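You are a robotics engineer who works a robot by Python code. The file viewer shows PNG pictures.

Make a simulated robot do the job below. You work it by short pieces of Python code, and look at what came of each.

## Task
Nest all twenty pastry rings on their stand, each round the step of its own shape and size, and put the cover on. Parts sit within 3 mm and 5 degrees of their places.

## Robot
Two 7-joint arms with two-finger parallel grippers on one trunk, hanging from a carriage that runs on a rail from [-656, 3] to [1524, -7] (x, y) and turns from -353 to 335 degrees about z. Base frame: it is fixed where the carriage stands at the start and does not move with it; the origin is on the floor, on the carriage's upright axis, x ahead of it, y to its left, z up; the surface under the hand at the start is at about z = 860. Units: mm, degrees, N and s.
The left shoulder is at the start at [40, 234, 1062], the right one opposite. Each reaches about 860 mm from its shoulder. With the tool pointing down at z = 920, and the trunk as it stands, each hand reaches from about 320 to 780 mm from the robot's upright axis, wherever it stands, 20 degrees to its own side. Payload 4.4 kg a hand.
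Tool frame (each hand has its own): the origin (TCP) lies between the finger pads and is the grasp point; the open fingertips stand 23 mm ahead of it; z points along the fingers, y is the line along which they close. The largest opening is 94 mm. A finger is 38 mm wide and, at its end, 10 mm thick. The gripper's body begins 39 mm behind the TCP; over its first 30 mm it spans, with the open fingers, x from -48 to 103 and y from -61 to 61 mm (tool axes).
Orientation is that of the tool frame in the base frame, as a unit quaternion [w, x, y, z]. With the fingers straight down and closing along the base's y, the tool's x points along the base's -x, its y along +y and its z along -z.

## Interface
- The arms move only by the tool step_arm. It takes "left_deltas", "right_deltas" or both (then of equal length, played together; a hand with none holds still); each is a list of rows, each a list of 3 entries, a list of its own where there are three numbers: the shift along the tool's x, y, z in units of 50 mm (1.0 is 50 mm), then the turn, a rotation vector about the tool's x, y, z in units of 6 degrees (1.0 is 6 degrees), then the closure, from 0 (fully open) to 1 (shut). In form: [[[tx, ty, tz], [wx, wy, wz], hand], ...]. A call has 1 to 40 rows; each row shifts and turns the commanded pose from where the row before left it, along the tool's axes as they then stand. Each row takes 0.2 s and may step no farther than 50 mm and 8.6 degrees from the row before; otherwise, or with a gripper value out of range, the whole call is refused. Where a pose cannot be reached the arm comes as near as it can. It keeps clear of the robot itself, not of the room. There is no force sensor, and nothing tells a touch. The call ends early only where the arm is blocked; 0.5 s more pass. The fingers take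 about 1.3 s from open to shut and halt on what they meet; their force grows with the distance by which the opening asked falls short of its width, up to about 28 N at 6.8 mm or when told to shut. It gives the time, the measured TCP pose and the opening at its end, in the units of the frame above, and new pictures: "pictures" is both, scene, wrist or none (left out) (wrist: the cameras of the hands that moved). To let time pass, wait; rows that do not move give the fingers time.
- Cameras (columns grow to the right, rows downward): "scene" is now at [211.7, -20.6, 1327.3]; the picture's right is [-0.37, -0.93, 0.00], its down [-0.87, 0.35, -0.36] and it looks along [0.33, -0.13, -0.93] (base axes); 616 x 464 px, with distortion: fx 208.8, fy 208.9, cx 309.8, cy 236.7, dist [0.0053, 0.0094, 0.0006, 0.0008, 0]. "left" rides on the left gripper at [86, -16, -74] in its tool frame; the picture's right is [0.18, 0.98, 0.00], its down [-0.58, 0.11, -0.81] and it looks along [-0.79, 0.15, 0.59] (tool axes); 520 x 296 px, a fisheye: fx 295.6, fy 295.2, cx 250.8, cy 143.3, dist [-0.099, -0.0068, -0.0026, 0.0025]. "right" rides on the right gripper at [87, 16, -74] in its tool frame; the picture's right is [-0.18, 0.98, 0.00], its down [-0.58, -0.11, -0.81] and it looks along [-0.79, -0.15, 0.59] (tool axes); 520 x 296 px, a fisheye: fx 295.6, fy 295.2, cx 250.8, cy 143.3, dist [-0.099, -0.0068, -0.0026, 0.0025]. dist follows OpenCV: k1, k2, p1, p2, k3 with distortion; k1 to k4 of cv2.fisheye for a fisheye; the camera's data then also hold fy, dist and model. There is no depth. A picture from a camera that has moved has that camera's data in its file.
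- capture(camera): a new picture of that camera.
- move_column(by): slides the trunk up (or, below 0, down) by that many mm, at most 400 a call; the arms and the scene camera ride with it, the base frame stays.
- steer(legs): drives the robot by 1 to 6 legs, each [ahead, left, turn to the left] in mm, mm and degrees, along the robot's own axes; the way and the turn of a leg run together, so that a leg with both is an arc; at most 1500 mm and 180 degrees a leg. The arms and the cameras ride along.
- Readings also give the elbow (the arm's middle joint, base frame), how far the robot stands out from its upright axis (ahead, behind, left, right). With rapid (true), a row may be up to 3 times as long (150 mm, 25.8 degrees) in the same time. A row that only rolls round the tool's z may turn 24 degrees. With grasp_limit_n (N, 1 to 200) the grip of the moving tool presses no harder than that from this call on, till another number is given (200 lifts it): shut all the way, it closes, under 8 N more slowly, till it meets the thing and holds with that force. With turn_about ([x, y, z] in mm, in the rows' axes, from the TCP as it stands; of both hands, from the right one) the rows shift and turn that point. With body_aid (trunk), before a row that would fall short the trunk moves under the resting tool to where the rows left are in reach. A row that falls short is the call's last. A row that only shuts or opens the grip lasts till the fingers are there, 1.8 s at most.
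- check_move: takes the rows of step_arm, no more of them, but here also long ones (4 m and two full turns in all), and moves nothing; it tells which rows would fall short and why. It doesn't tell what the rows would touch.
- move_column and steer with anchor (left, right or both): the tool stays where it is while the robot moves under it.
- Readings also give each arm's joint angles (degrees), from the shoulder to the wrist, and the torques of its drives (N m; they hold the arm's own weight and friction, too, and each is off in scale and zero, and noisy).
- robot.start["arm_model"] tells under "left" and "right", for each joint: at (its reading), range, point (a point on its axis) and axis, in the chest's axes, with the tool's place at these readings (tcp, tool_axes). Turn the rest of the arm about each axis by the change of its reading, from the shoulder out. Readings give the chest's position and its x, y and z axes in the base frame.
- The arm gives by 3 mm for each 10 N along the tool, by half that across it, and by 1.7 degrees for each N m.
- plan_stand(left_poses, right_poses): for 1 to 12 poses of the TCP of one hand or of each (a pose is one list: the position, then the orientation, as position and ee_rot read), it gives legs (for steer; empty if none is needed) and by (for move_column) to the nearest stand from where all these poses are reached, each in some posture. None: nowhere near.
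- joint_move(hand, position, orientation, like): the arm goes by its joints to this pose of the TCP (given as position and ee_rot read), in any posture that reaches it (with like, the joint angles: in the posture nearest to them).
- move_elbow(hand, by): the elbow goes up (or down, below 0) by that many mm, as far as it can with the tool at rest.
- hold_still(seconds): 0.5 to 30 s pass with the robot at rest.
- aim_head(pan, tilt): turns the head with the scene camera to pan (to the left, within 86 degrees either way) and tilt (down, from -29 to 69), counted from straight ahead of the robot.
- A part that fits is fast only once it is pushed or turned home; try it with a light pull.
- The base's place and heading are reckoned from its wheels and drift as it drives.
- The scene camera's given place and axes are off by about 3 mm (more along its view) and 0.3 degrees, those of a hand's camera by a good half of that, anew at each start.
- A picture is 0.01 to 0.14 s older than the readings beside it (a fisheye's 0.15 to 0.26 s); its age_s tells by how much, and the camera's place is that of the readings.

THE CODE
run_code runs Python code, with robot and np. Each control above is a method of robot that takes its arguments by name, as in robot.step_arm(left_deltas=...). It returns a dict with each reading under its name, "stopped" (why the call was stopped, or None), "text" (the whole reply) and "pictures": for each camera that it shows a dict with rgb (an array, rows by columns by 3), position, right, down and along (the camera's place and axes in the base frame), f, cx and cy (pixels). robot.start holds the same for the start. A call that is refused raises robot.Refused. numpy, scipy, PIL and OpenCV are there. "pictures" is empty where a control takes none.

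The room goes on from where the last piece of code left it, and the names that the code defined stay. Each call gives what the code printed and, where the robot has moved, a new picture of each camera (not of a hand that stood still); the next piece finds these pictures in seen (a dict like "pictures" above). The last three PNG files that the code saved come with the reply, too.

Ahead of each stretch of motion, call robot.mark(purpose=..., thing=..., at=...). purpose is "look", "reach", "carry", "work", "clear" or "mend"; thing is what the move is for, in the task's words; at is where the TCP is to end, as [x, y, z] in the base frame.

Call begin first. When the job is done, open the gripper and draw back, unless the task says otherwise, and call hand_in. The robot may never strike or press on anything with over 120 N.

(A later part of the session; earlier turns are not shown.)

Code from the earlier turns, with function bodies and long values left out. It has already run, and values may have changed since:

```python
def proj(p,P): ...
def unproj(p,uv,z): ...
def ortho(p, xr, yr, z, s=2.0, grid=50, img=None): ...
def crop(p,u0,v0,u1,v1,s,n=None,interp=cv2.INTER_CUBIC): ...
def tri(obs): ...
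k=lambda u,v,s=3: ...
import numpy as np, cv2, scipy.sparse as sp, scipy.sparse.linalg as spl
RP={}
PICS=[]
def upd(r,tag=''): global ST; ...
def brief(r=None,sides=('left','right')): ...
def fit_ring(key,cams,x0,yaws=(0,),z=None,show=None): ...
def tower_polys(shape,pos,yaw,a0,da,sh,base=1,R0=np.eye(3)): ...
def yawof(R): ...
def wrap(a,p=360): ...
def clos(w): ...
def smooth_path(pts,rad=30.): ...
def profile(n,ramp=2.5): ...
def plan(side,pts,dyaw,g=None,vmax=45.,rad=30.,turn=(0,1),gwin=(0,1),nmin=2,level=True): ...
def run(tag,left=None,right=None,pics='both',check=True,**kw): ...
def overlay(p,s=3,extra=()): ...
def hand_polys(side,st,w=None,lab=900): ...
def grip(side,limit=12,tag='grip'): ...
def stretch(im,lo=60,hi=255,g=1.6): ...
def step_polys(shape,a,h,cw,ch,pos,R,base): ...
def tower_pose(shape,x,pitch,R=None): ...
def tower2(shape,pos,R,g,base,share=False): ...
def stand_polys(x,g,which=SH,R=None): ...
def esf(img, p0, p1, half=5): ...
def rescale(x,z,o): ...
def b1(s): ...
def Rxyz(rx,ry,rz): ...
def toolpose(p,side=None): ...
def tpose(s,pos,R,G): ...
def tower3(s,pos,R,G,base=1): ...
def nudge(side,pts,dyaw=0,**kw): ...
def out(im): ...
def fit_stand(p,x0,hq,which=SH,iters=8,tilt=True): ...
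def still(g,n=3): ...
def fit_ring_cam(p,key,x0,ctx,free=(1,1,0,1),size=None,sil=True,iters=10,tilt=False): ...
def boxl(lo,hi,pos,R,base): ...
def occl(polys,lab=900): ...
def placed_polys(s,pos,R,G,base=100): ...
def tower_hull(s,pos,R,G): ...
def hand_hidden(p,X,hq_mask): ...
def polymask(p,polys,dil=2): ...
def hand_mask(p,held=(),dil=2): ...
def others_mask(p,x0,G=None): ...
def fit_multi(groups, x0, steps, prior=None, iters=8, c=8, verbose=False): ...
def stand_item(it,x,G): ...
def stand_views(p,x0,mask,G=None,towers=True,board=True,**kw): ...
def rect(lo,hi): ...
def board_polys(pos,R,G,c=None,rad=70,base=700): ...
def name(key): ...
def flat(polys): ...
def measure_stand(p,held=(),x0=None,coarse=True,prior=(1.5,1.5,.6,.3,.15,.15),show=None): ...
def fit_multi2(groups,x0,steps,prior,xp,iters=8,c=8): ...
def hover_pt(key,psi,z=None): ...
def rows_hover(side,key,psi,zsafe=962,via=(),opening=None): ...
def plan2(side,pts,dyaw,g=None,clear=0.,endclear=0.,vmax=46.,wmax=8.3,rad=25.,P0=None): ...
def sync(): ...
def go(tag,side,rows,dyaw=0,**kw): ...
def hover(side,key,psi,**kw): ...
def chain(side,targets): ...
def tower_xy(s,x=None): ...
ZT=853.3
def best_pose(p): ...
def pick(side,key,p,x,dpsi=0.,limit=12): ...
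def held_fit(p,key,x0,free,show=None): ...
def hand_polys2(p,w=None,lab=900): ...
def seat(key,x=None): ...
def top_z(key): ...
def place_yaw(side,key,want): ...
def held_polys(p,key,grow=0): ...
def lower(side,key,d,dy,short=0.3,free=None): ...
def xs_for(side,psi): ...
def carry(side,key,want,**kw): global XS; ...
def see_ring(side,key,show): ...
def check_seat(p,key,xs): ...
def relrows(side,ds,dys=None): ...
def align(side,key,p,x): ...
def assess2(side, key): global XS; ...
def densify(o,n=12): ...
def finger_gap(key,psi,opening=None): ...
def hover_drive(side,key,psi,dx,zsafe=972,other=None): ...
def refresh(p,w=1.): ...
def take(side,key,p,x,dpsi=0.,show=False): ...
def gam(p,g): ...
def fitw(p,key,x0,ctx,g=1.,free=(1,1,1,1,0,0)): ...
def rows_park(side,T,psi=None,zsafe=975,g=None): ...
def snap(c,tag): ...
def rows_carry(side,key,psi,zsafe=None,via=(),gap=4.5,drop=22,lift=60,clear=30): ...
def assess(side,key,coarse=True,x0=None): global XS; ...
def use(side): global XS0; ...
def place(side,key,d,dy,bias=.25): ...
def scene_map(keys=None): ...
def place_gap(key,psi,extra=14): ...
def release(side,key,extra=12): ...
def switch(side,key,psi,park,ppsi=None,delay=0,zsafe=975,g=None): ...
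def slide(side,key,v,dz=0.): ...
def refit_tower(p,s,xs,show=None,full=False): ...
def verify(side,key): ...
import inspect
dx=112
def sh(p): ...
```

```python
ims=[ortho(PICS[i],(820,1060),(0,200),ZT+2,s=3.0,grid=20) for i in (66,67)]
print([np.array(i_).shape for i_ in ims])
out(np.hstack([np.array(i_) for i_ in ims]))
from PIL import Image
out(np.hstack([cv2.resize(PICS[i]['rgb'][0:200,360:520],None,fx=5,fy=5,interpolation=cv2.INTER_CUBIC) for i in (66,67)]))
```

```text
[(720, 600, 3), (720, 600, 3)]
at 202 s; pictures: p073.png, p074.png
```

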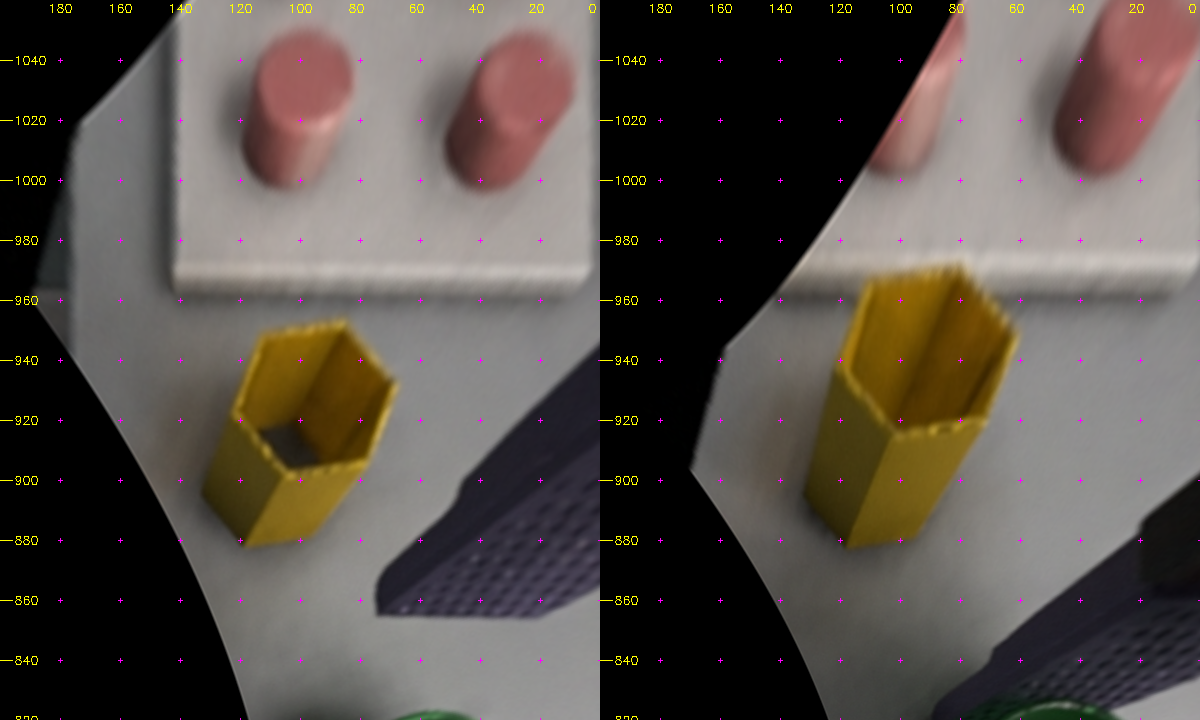

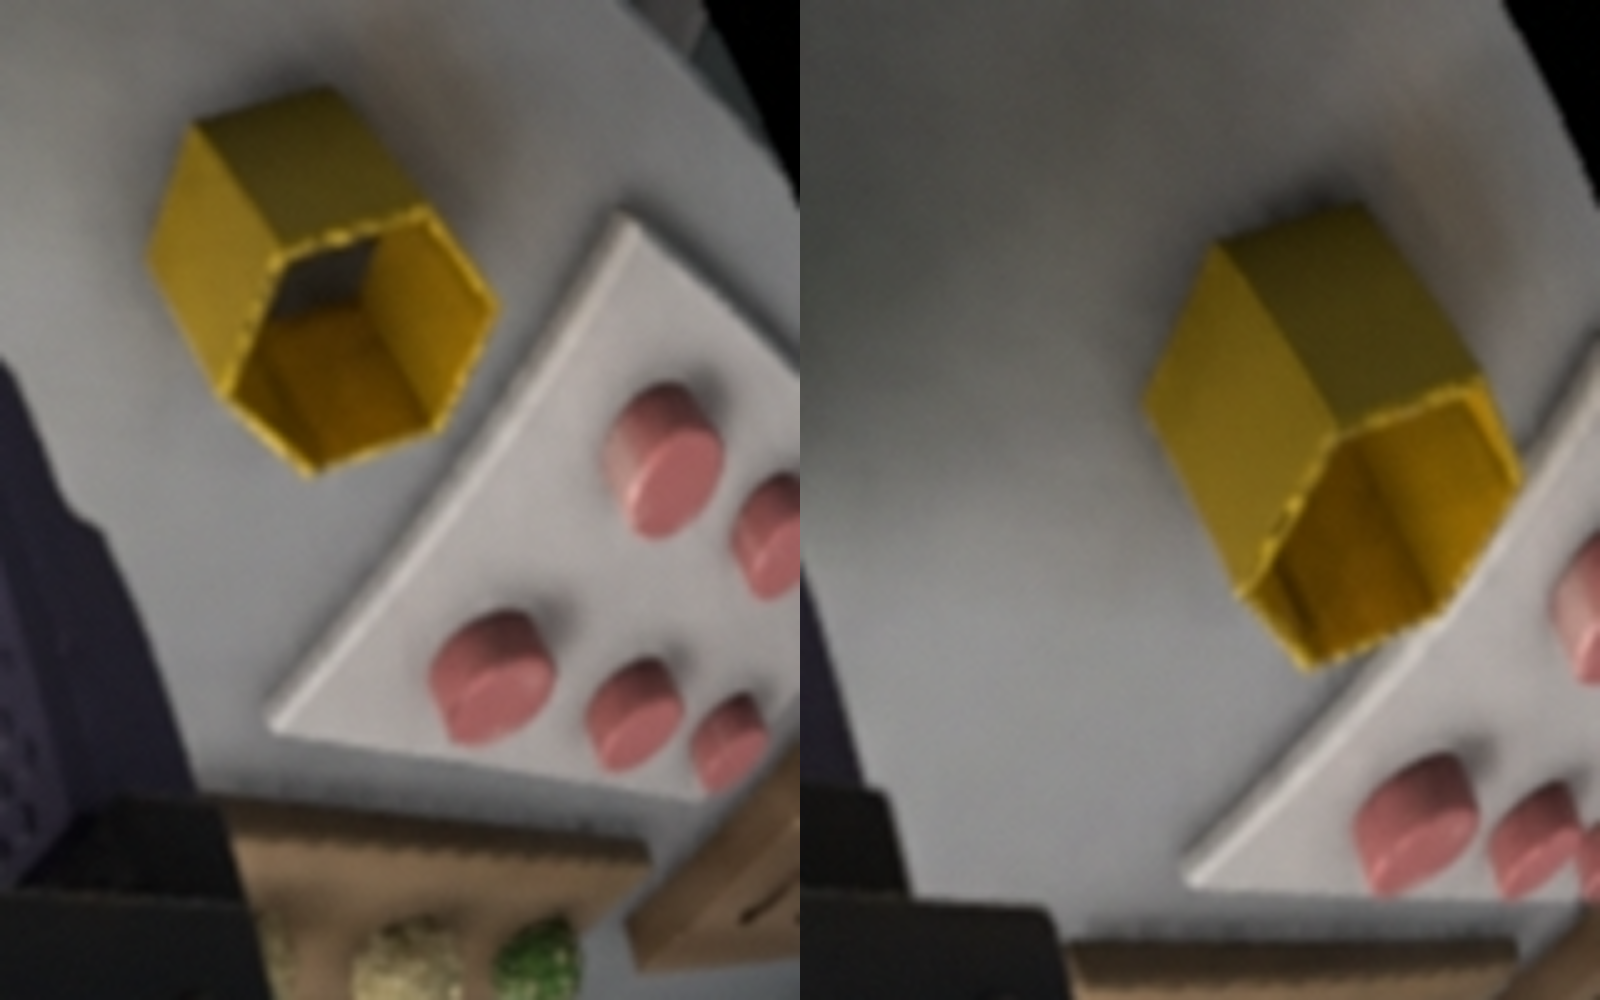

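```python
key=('hex',2)
RP[key]=np.array([900.5,110.5,855.5,11.1])
Hh,xh=hover_drive('left',key,-79,112,zsafe=972)
```

```text
t 205.6 base [242.9, -1.9, -0.3] chest [241.7, -1.6, 1248.2] out [715.0, 94.0, 380.0, 527.0]
left [901.1, 116.5, 930.1] yaw -79.5 tilt [-0.13 -0.34] w 67.2 elbow [644.2, 300.0, 1183.9] q [81.1, 14.9, -102.0, 55.3, 91.3, -73.5, -38.3]
right [861.2, -285.1, 1013.1] yaw 63.0 tilt [-0.02  0.26] w 70.9 elbow [590.5, -449.8, 1261.7] q [94.4, 38.9, -110.3, 77.5, 97.6, -73.7, -26.4]
 ring [902.75 108.33 853.3    9.22] was [900.5 110.5 855.5  11.1] e 2.89 | z free [902.13 109.68 855.47   8.91]
at 206 s; pictures: scene, right, left, p075.png
```

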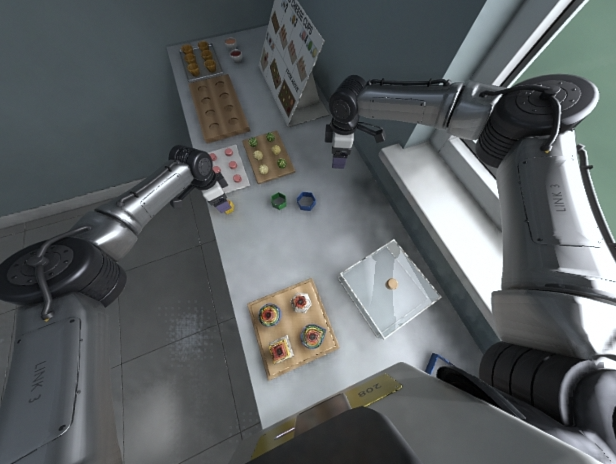

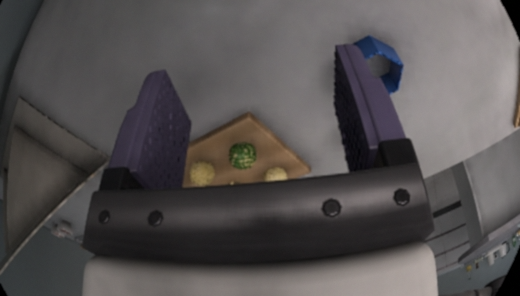

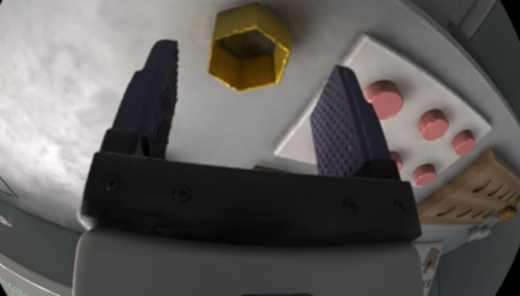

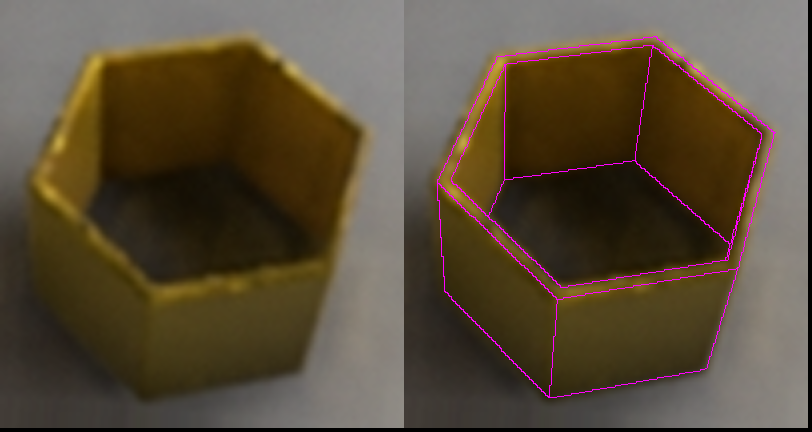

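```python
Gp=take('left',key,Hh,xh,align('left',key,Hh,xh))
d,dy=carry('left',key,-60,lift=85)
```

```text
t 208.6 base [243.3, -1.9, -0.3] chest [242.8, -1.0, 1253.6] out [713.0, 94.0, 357.0, 526.0]
left [900.1, 108.4, 885.4] yaw -81.2 tilt [-0.15 -0.17] w 40.2 elbow [642.3, 277.3, 1158.8] q [76.3, 11.4, -102.4, 48.7, 90.0, -70.0, -42.5]
 held [900.85 106.65 852.95   9.09   0.     0.  ] tool [ 0.34 -0.23 31.75] rel yaw -29.80 e 1.62
 held [900.79 106.78 853.07   8.95   0.     0.  ] tool [ 0.47 -0.26 31.63] rel yaw -29.94 e 1.61
17 rows, psi -60.4
t 212.1 base [243.3, -1.9, -0.3] chest [242.3, -1.9, 1255.6] out [674.0, 94.0, 347.0, 526.0]
left [500.7, -20.5, 965.5] yaw -60.4 tilt [-0.17 -0.3 ] w 40.2 elbow [651.4, 263.3, 1186.4] q [80.9, 9.6, -107.6, 129.4, 70.7, -81.1, 62.3]
 held [502.48 -20.98 934.3   29.32   0.     0.  ] tool [ 0.56 -0.2  31.69] rel yaw 29.74 e 2.87
 held [501.84 -20.21 935.39  29.33   0.     0.  ] tool [ 1.55 -0.37 30.6 ] rel yaw 29.76 e 2.93
 stand [455.8   28.01 875.34  -0.06  -0.27  -0.07] sd [0.09 0.07 0.12 0.08] e 2.39 coarse [455.45  28.61 876.48  -0.16]
 to seat [ -0.12   2.35 -46.96] dyaw 0.39 held {'t': array([ 0.79, -0.27, 31.37]), 'ry': np.float64(89.98015604956039)}
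at 212 s; pictures: scene, left, p076.png
```

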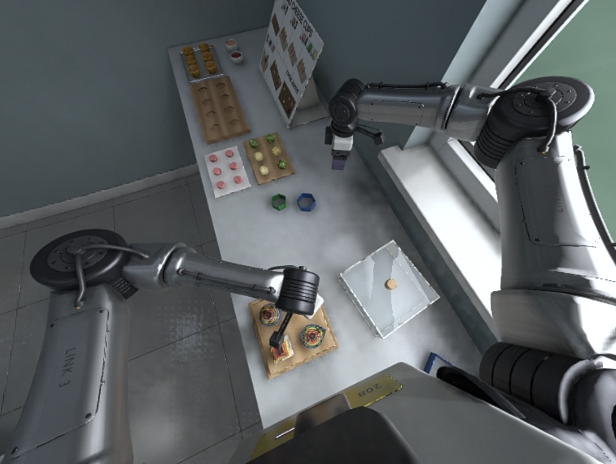

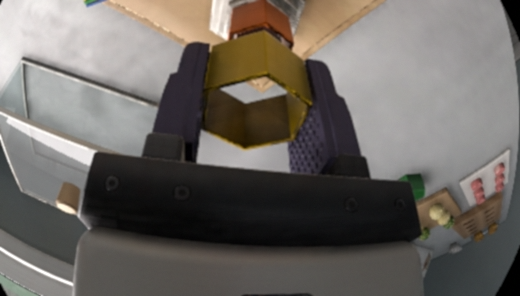

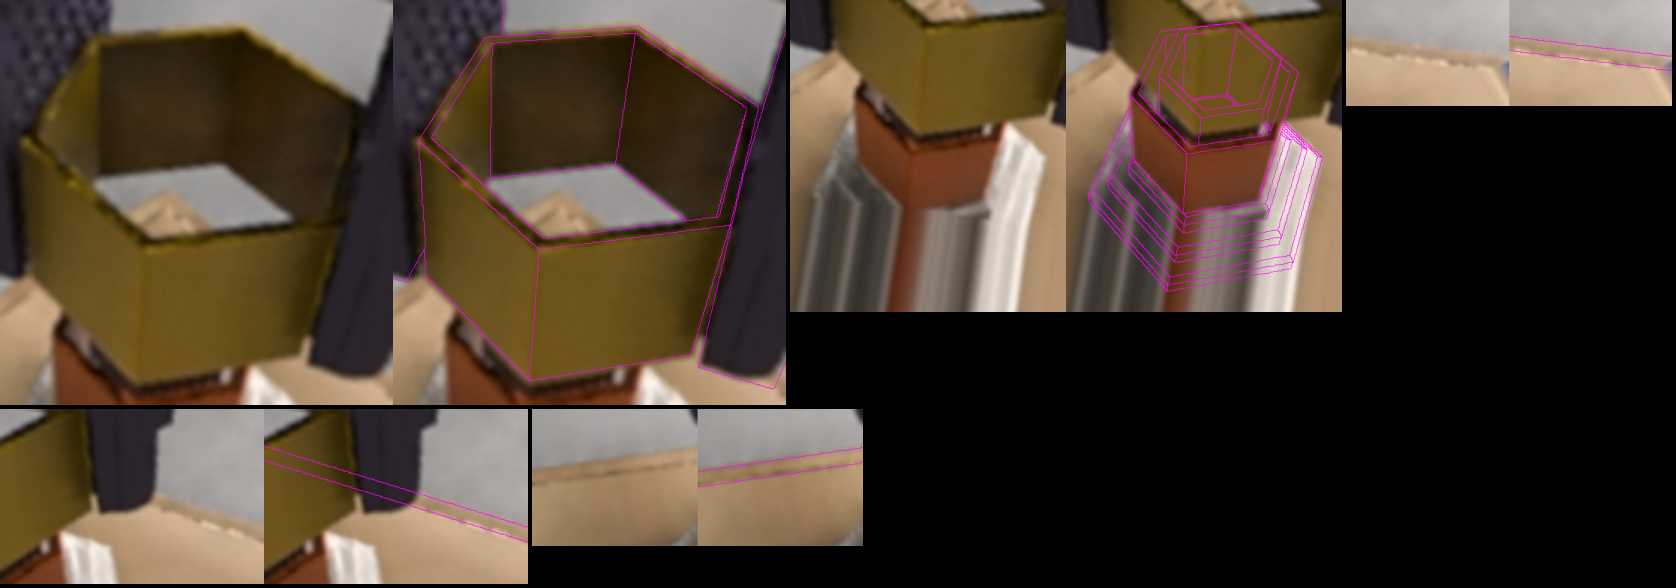

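```python
Vp=place('left',key,d,dy)
```

```text
asked [ -0.44   2.26 -47.36] moved [  1.5   3.1 -46.6] torque change [-0.42 -1.54 -0.39 -0.02  0.02  0.05  0.1 ]
 stand [454.05  28.79 876.55  -0.32  -0.07  -0.19] sd [0.02 0.02 0.02 0.02] e 2.90 coarse [454.32  28.54 876.3   -0.56]
 seat check: off [0.62 0.02 0.  ] yaw 0.13 e 2.62 | free [ 0.73  0.27 -0.21] tilt [ 0.66 -0.09] e 2.58 | seat in tool [ 1.62 -1.05 29.46] held [ 0.79 -0.27 31.37]
  hex offsets [('red', -0.2, 0.7, -1.0, 0.0), ('orange', 0.7, 0.7, -0.6, 0.0), ('yellow', 0.8, 0.1, 0.4, 0.0)] e 2.59
 landing error [-1.09  0.33  1.9 ] tool [ 0.83 -0.78 -1.91]
at 215 s; pictures: scene, left, p077.png
```

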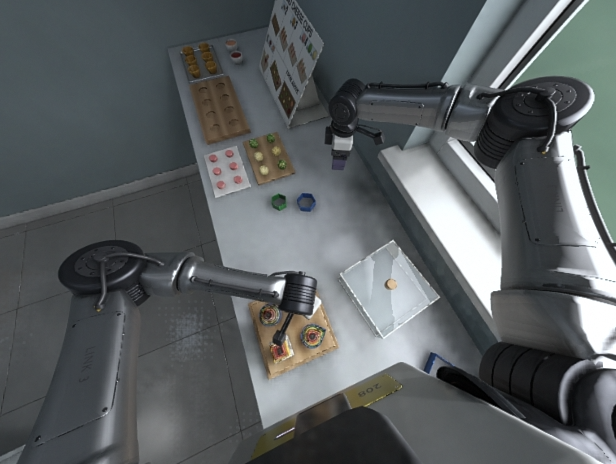

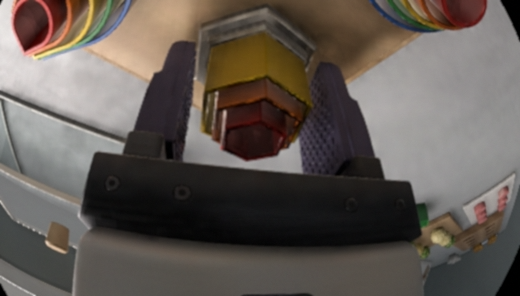

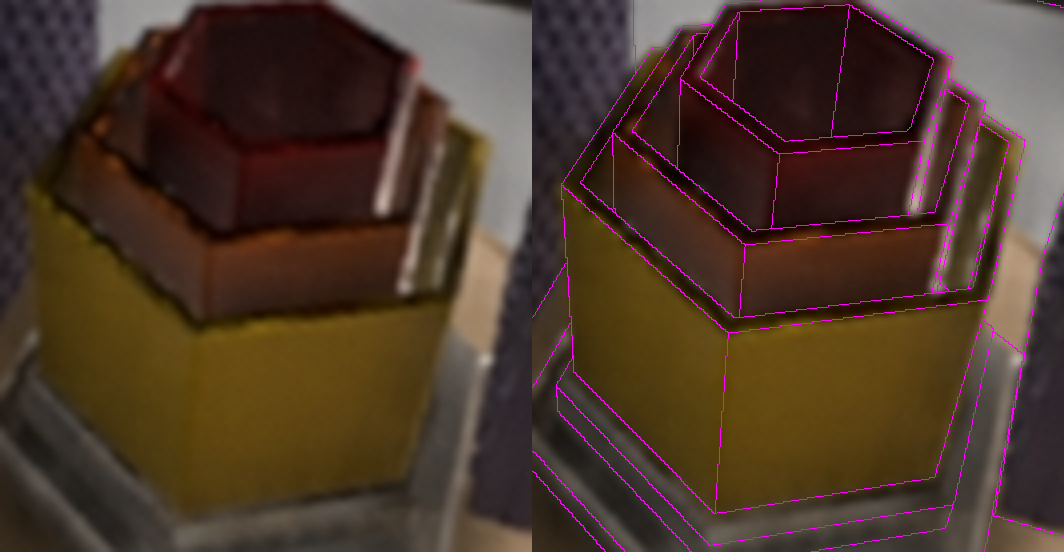

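```python
key=('hex',3)
Hh,xh=hover('left',key,-78,zsafe=972)
```

```text
15 rows
t 217.7 base [243.3, -1.9, -0.3] chest [241.9, -1.4, 1256.0] out [674.0, 94.0, 294.0, 526.0]
left [847.3, -54.9, 929.7] yaw -78.0 tilt [-0.2  -0.43] w 76.4 elbow [649.9, 190.9, 1176.0] q [78.7, -2.0, -100.9, 52.5, 87.6, -74.7, -22.1]
 ring [852.88 -68.77 853.3   11.76] was [850.99 -65.95 855.5   12.09] e 2.08 | z free [852.79 -68.41 853.81  11.77]
at 218 s; pictures: scene, left, p078.png
```

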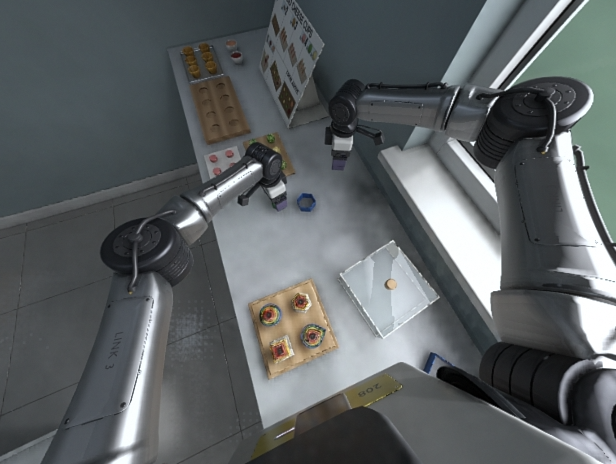

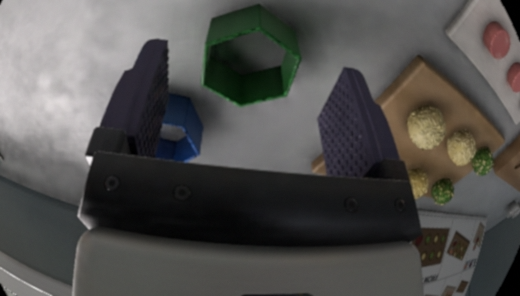

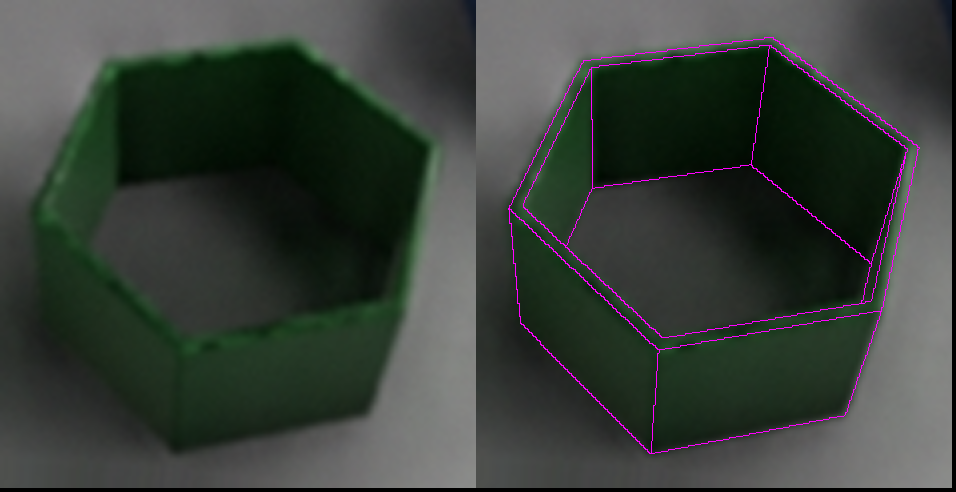

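```python
Gp=take('left',key,Hh,xh,align('left',key,Hh,xh))
d,dy=carry('left',key,-60,lift=85)
```

```text
t 220.7 base [243.3, -1.9, -0.3] chest [241.9, -1.4, 1256.0] out [674.0, 94.0, 298.0, 526.0]
left [849.6, -68.2, 885.6] yaw -78.7 tilt [-0.38 -0.28] w 49.3 elbow [634.3, 154.4, 1149.0] q [73.8, -7.3, -100.9, 42.0, 85.9, -72.2, -27.3]
 held [850.64 -70.81 853.38  10.26   0.     0.  ] tool [-0.52  0.25 32.39] rel yaw 29.02 e 1.43
 held [849.59 -69.12 855.2   11.23   0.     0.  ] tool [ 1.34 -0.46 30.57] rel yaw 29.98 e 1.27
15 rows, psi -59.8
t 223.8 base [243.3, -1.9, -0.3] chest [242.4, -0.2, 1258.7] out [674.0, 94.0, 347.0, 525.0]
left [503.0, -19.4, 962.8] yaw -60.1 tilt [-0.11 -0.2 ] w 49.3 elbow [651.0, 265.6, 1189.2] q [81.0, 9.6, -108.7, 128.9, 70.3, -80.1, 62.4]
 held [503.85 -18.72 931.73  29.52   0.     0.  ] tool [ 0.58 -0.21 31.48] rel yaw 29.70 e 2.47
 held [503.4  -18.22 932.47  29.59   0.     0.  ] tool [ 1.23 -0.36 30.74] rel yaw 29.78 e 2.42
 stand [455.97  29.26 875.12  -0.11  -0.11  -0.13] sd [0.11 0.11 0.19 0.1 ] e 2.46 coarse [455.81  30.03 876.29  -0.61]
 to seat [ -1.48   1.35 -50.61] dyaw 0.48 held {'t': array([ 0.71, -0.21, 31.26]), 'ry': np.float64(89.59533536387293)}
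at 224 s; pictures: scene, left, p079.png
```

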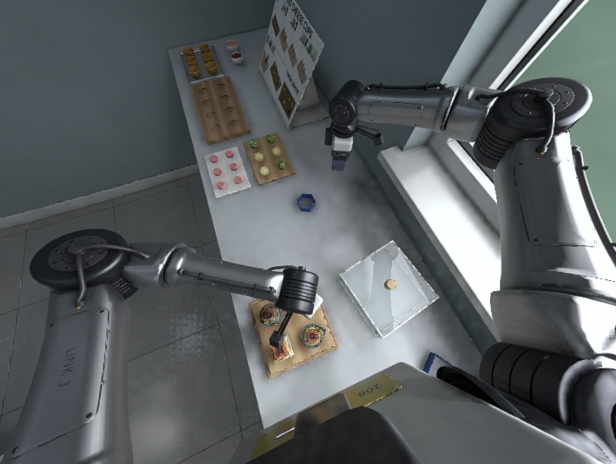

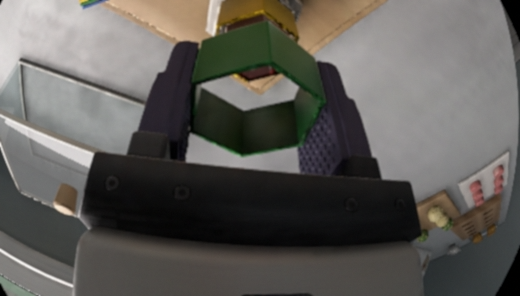

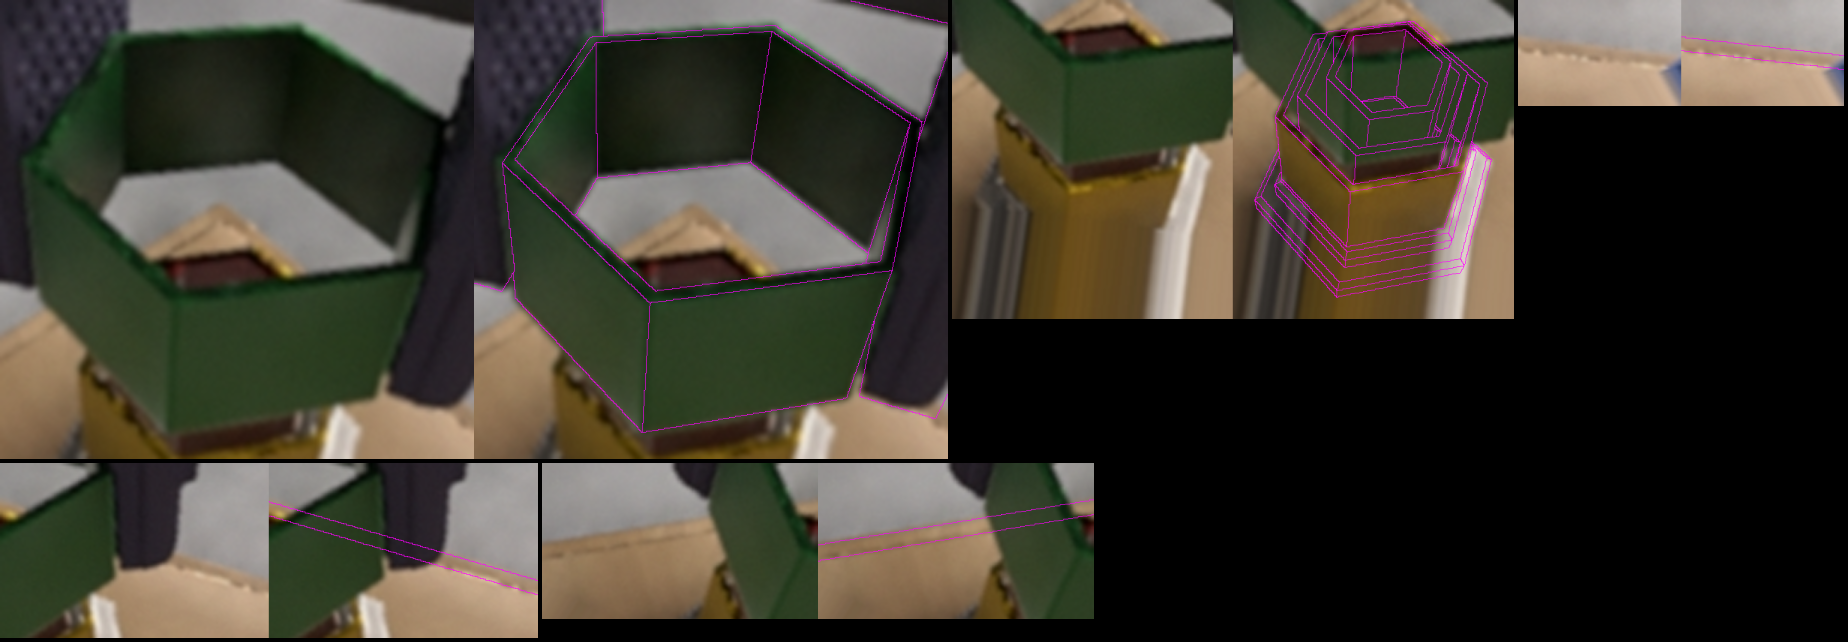

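```python
Vp=place('left',key,d+np.array([-0.5,0.2,0.6]),dy)
```

```text
asked [ -2.3    1.47 -50.41] moved [ -3.    0.9 -44.5] torque change [-2.69  0.28 -3.84 -1.39 -0.13  0.3   0.07]
NOT DOWN 5.507353830077028
 stand [455.66  27.6  875.09  -0.26  -0.03  -0.25] sd [0.02 0.02 0.02 0.02] e 3.09 coarse [455.9   27.47 874.92  -0.42]
 held tool [ 1.   -0.22 31.26] was [ 0.71 -0.21 31.26] | to seat [ 1.57 -0.08 -4.82] dyaw -0.53 | alone [ 1.72 -0.32 -4.82] -1.16
at 226 s; pictures: scene, left, p080.png
```

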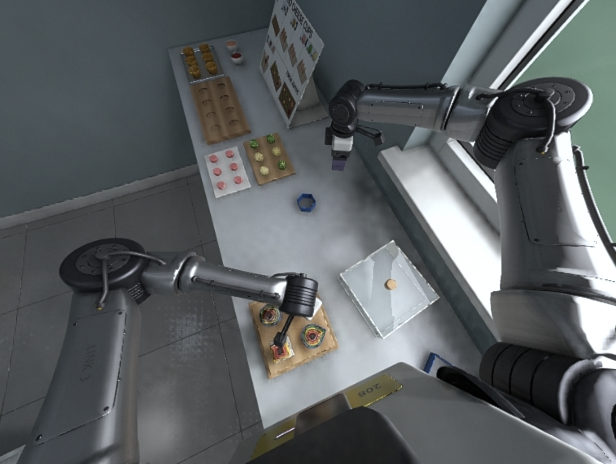

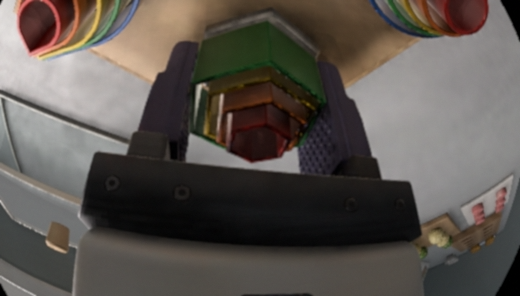

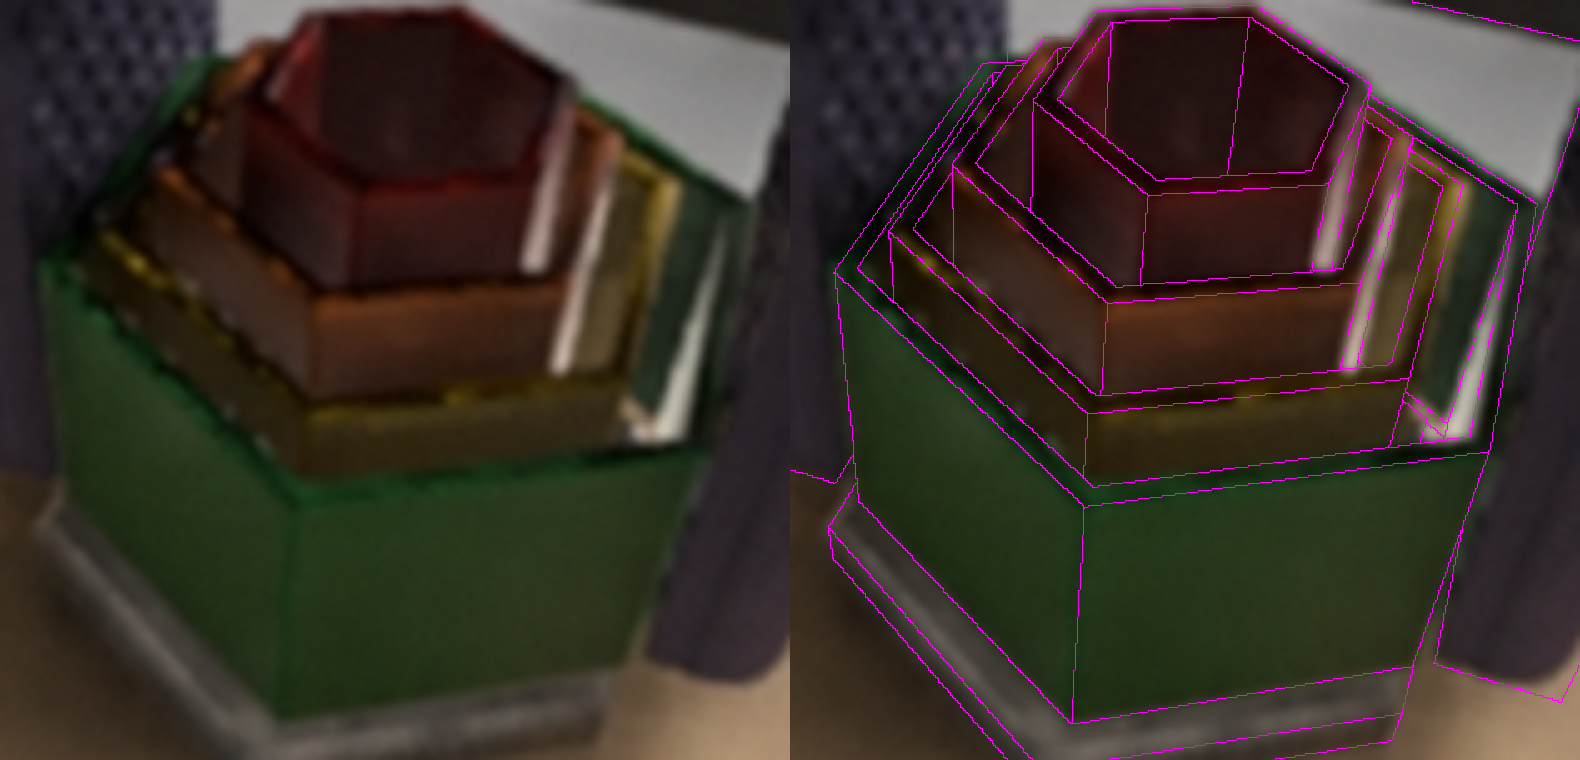

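```python
d2=slide('left',key,[1.7,-0.15])
```

```text
sank [ 1.4  0.3 -5. ]
 stand [456.02  28.67 875.8   -0.35  -0.13  -0.08] sd [0.02 0.02 0.02 0.02] e 3.14 coarse [456.12  28.37 875.66  -0.33]
 held tool [ 0.7  -0.28 31.26] was [ 0.71 -0.21 31.26] | to seat [-0.13  0.27  0.72] dyaw -0.62 | alone [-0.08  0.31  0.72] -1.86
at 227 s; pictures: scene, left, p081.png
```

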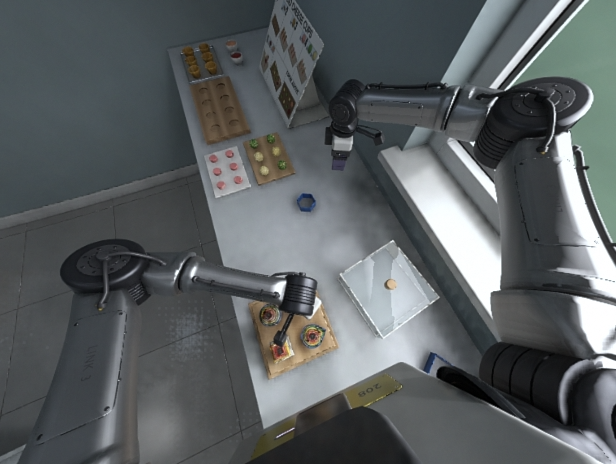

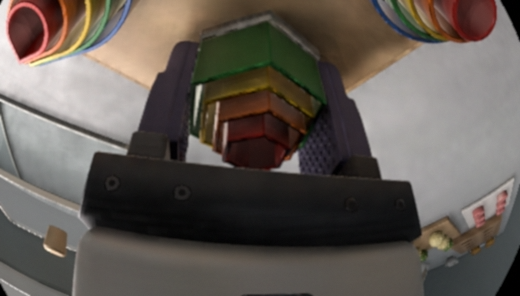

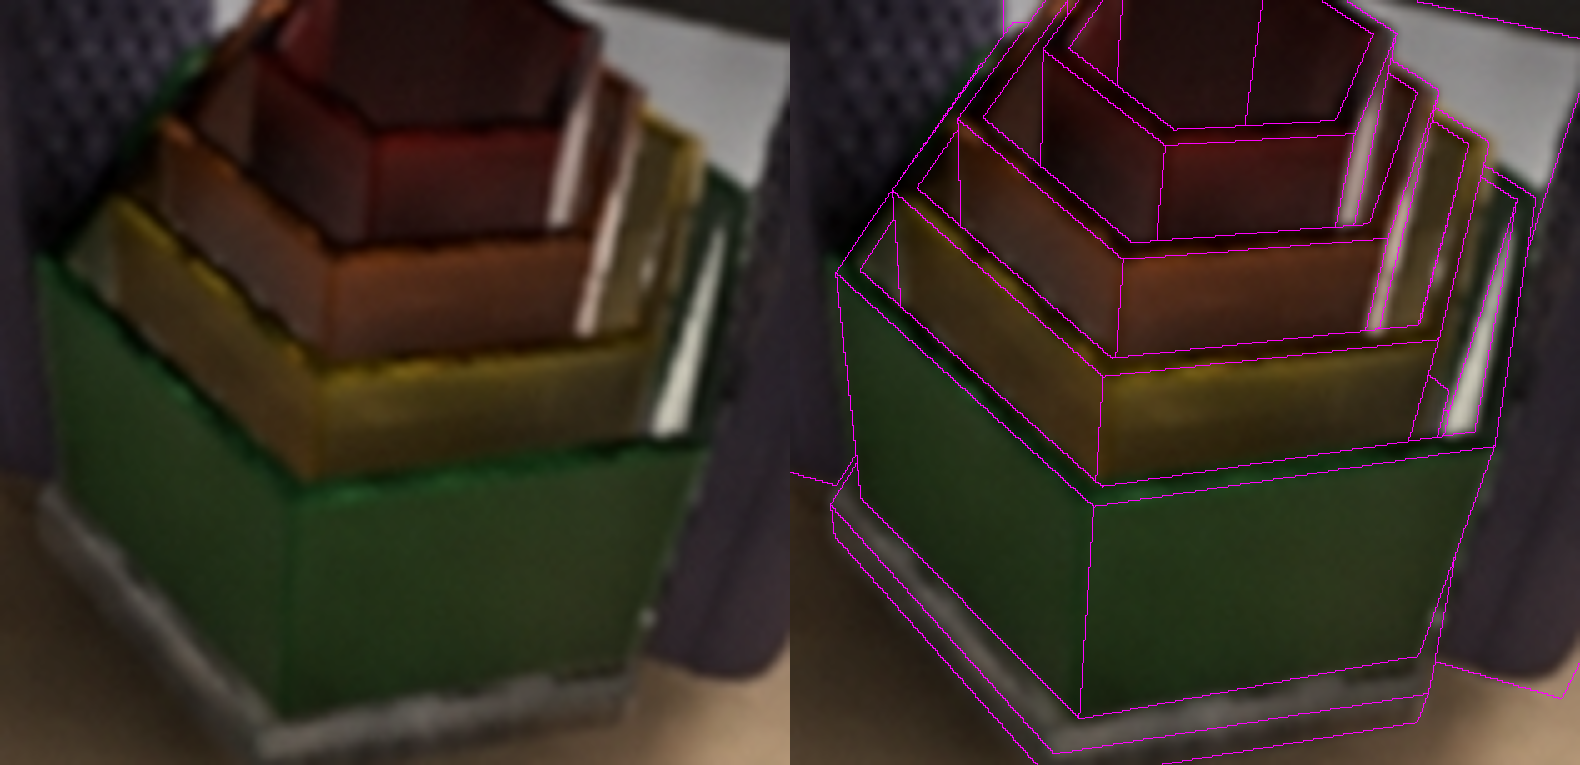

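```python
Vp=release('left',key)
print(chain('right',[([816,-168,930],63),([816,-155,886],63),([816,-155,970],63),([502,-13,965],60),([502,-13,907],60),([502,-13,975],60)]))
print(chain('left',[([502,-18,975],-60),([560,240,1010],-90)]))
```

```text
stand [456.05  28.64 875.68  -0.36  -0.16  -0.09] sd [0.02 0.03 0.02 0.02] e 3.10 coarse [456.13  28.38 875.56  -0.33]
 seat check: off [-0.14  0.37  0.  ] yaw 1.35 e 2.43 | free [-0.4   1.27  0.62] tilt [0.97 0.03] e 2.40 | seat in tool [ 0.97 -0.19 30.62] held [ 0.71 -0.21 31.26]
  hex offsets [('red', -0.1, 0.4, -1.1, 0.0), ('orange', 0.6, 0.7, -0.7, 0.0), ('yellow', 0.0, -0.5, 0.5, 0.0), ('green', -0.1, 0.2, 1.3, 0.0)] e 2.39
right hand would fall short: row 4, 5, 6 (row 4: the arm would meet the other arm; short by 94.0 mm and 0.0 degrees; the last pose is in reach with the trunk moved by -200.0 mm; with body_aid the robot looks for a place from which the rows are in reach)
every row is in reach
at 227 s; pictures: scene, left, p082.png
```

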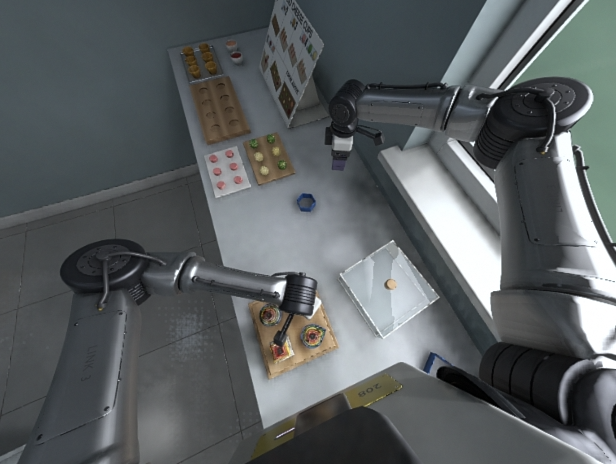

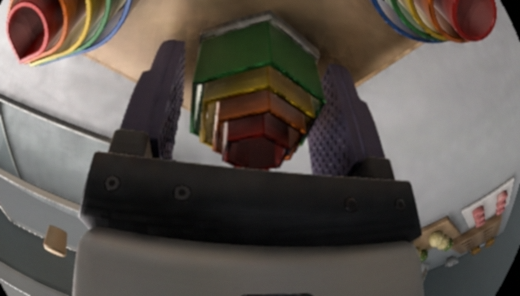

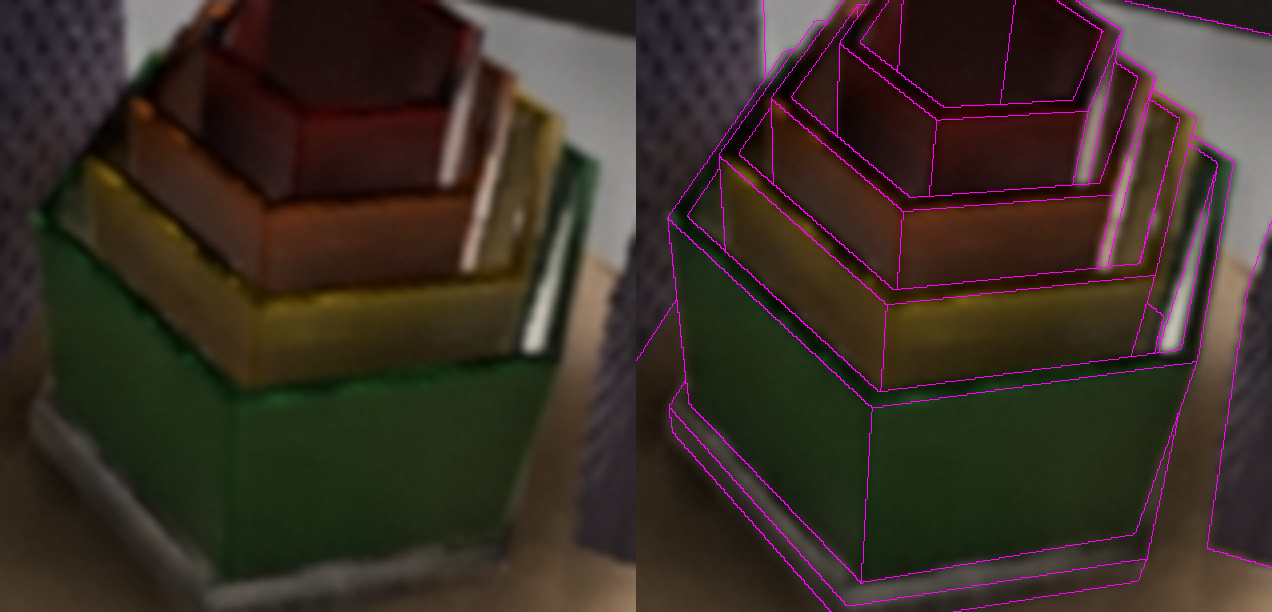

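```python
key=('hex',4)
print(chain('left',[([502,-18,985],-60),([625,260,1010],-90)]))
RP[key]=np.array([817.5,-154.0,855.5,33.3])
Hh,xh=switch('right',key,63,[625,260,1010],ppsi=-90)
```

```text
every row is in reach
t 230.4 base [243.4, -1.9, -0.3] chest [241.6, -0.7, 1254.0] out [625.0, 94.0, 619.0, 479.0]
left [625.3, 260.2, 1008.8] yaw -89.8 tilt [-0.49 -0.49] w 61.3 elbow [493.4, 542.6, 1271.8] q [98.0, 60.1, -115.8, 129.9, 81.3, -72.8, -19.6]
right [807.0, -170.0, 928.1] yaw 63.0 tilt [-0.02  0.26] w 84.8 elbow [618.1, -396.6, 1228.6] q [87.6, 30.1, -113.6, 86.1, 89.7, -65.1, -6.8]
 ring [ 815.   -152.86  853.3    32.83] was [ 817.5 -154.   855.5   33.3] e 2.11 | z free [ 815.6  -151.97  851.38   32.63]
at 230 s; pictures: scene, right, left, p083.png
```

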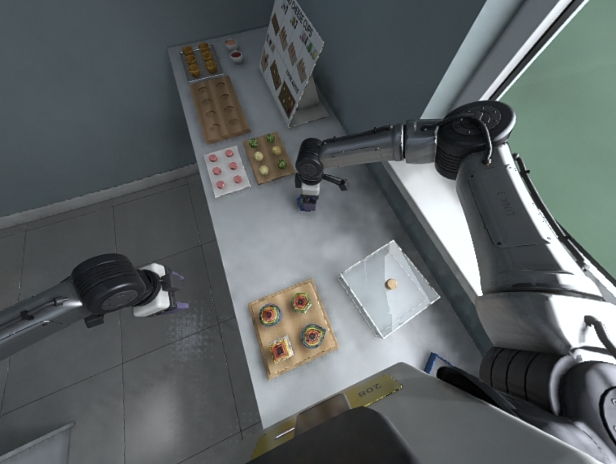

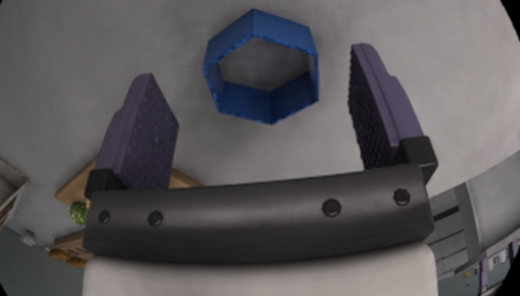

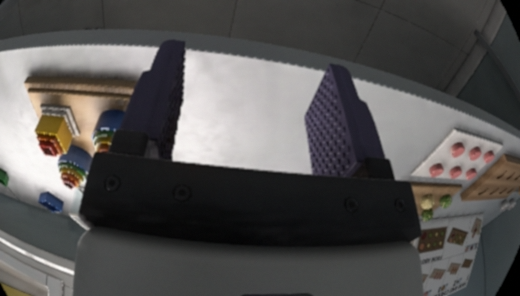

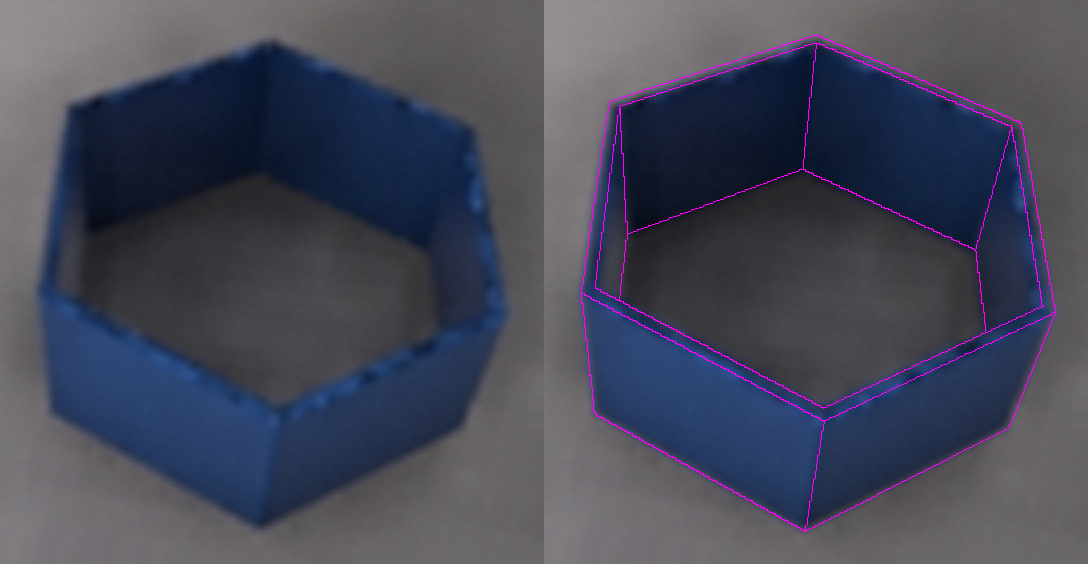

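```python
c=chain('right',[([815,-153,886],63),([815,-153,970],63),([502,-13,965],60),([502,-13,907],60),([502,-13,975],60)])
print(c)
if 'every row' in str(c):
    Gp=take('right',key,Hh,xh,align('right',key,Hh,xh))
    d,dy=carry('right',key,60,lift=88)
```

```text
every row is in reach
t 233.4 base [243.3, -1.9, -0.3] chest [241.5, -0.7, 1254.0] out [628.0, 94.0, 619.0, 453.0]
right [814.6, -150.3, 886.4] yaw 62.8 tilt [-0.12  0.2 ] w 58.6 elbow [625.0, -374.1, 1197.1] q [82.7, 25.6, -113.3, 79.7, 88.0, -62.8, -7.0]
 held [ 815.14 -152.78  852.95   32.73    0.      0.  ] tool [ 1.19 -0.66 32.75] rel yaw 29.93 e 1.48
 held [ 815.13 -152.8   852.98   32.75    0.      0.  ] tool [ 1.21 -0.66 32.72] rel yaw 29.95 e 1.48
15 rows, psi 59.5
t 236.5 base [243.3, -1.9, -0.3] chest [242.6, -0.7, 1277.6] out [485.0, 94.0, 619.0, 369.0]
right [504.0, -14.3, 965.7] yaw 59.5 tilt [-0.06  0.1 ] w 58.5 elbow [649.1, -289.2, 1226.5] q [84.5, 12.5, -115.4, 131.7, 67.6, -74.1, 64.0]
 held [502.97 -15.78 932.83  29.48   0.     0.  ] tool [ 1.15 -0.58 32.73] rel yaw 29.95 e 2.85
 held [502.98 -15.77 932.82  29.46   0.     0.  ] tool [ 1.14 -0.58 32.74] rel yaw 29.93 e 2.84
 stand [455.03  34.82 874.87  -0.56   0.07   0.08] sd [0.03 0.06 0.06 0.03] e 3.55 coarse [454.97  34.47 875.63  -0.62]
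 to seat [ -1.99   3.76 -58.08] dyaw -0.03 held {'t': array([ 1.17, -0.61, 32.74]), 'ry': np.float64(-30.057592976887992)}
at 237 s; pictures: scene, right, p084.png
```

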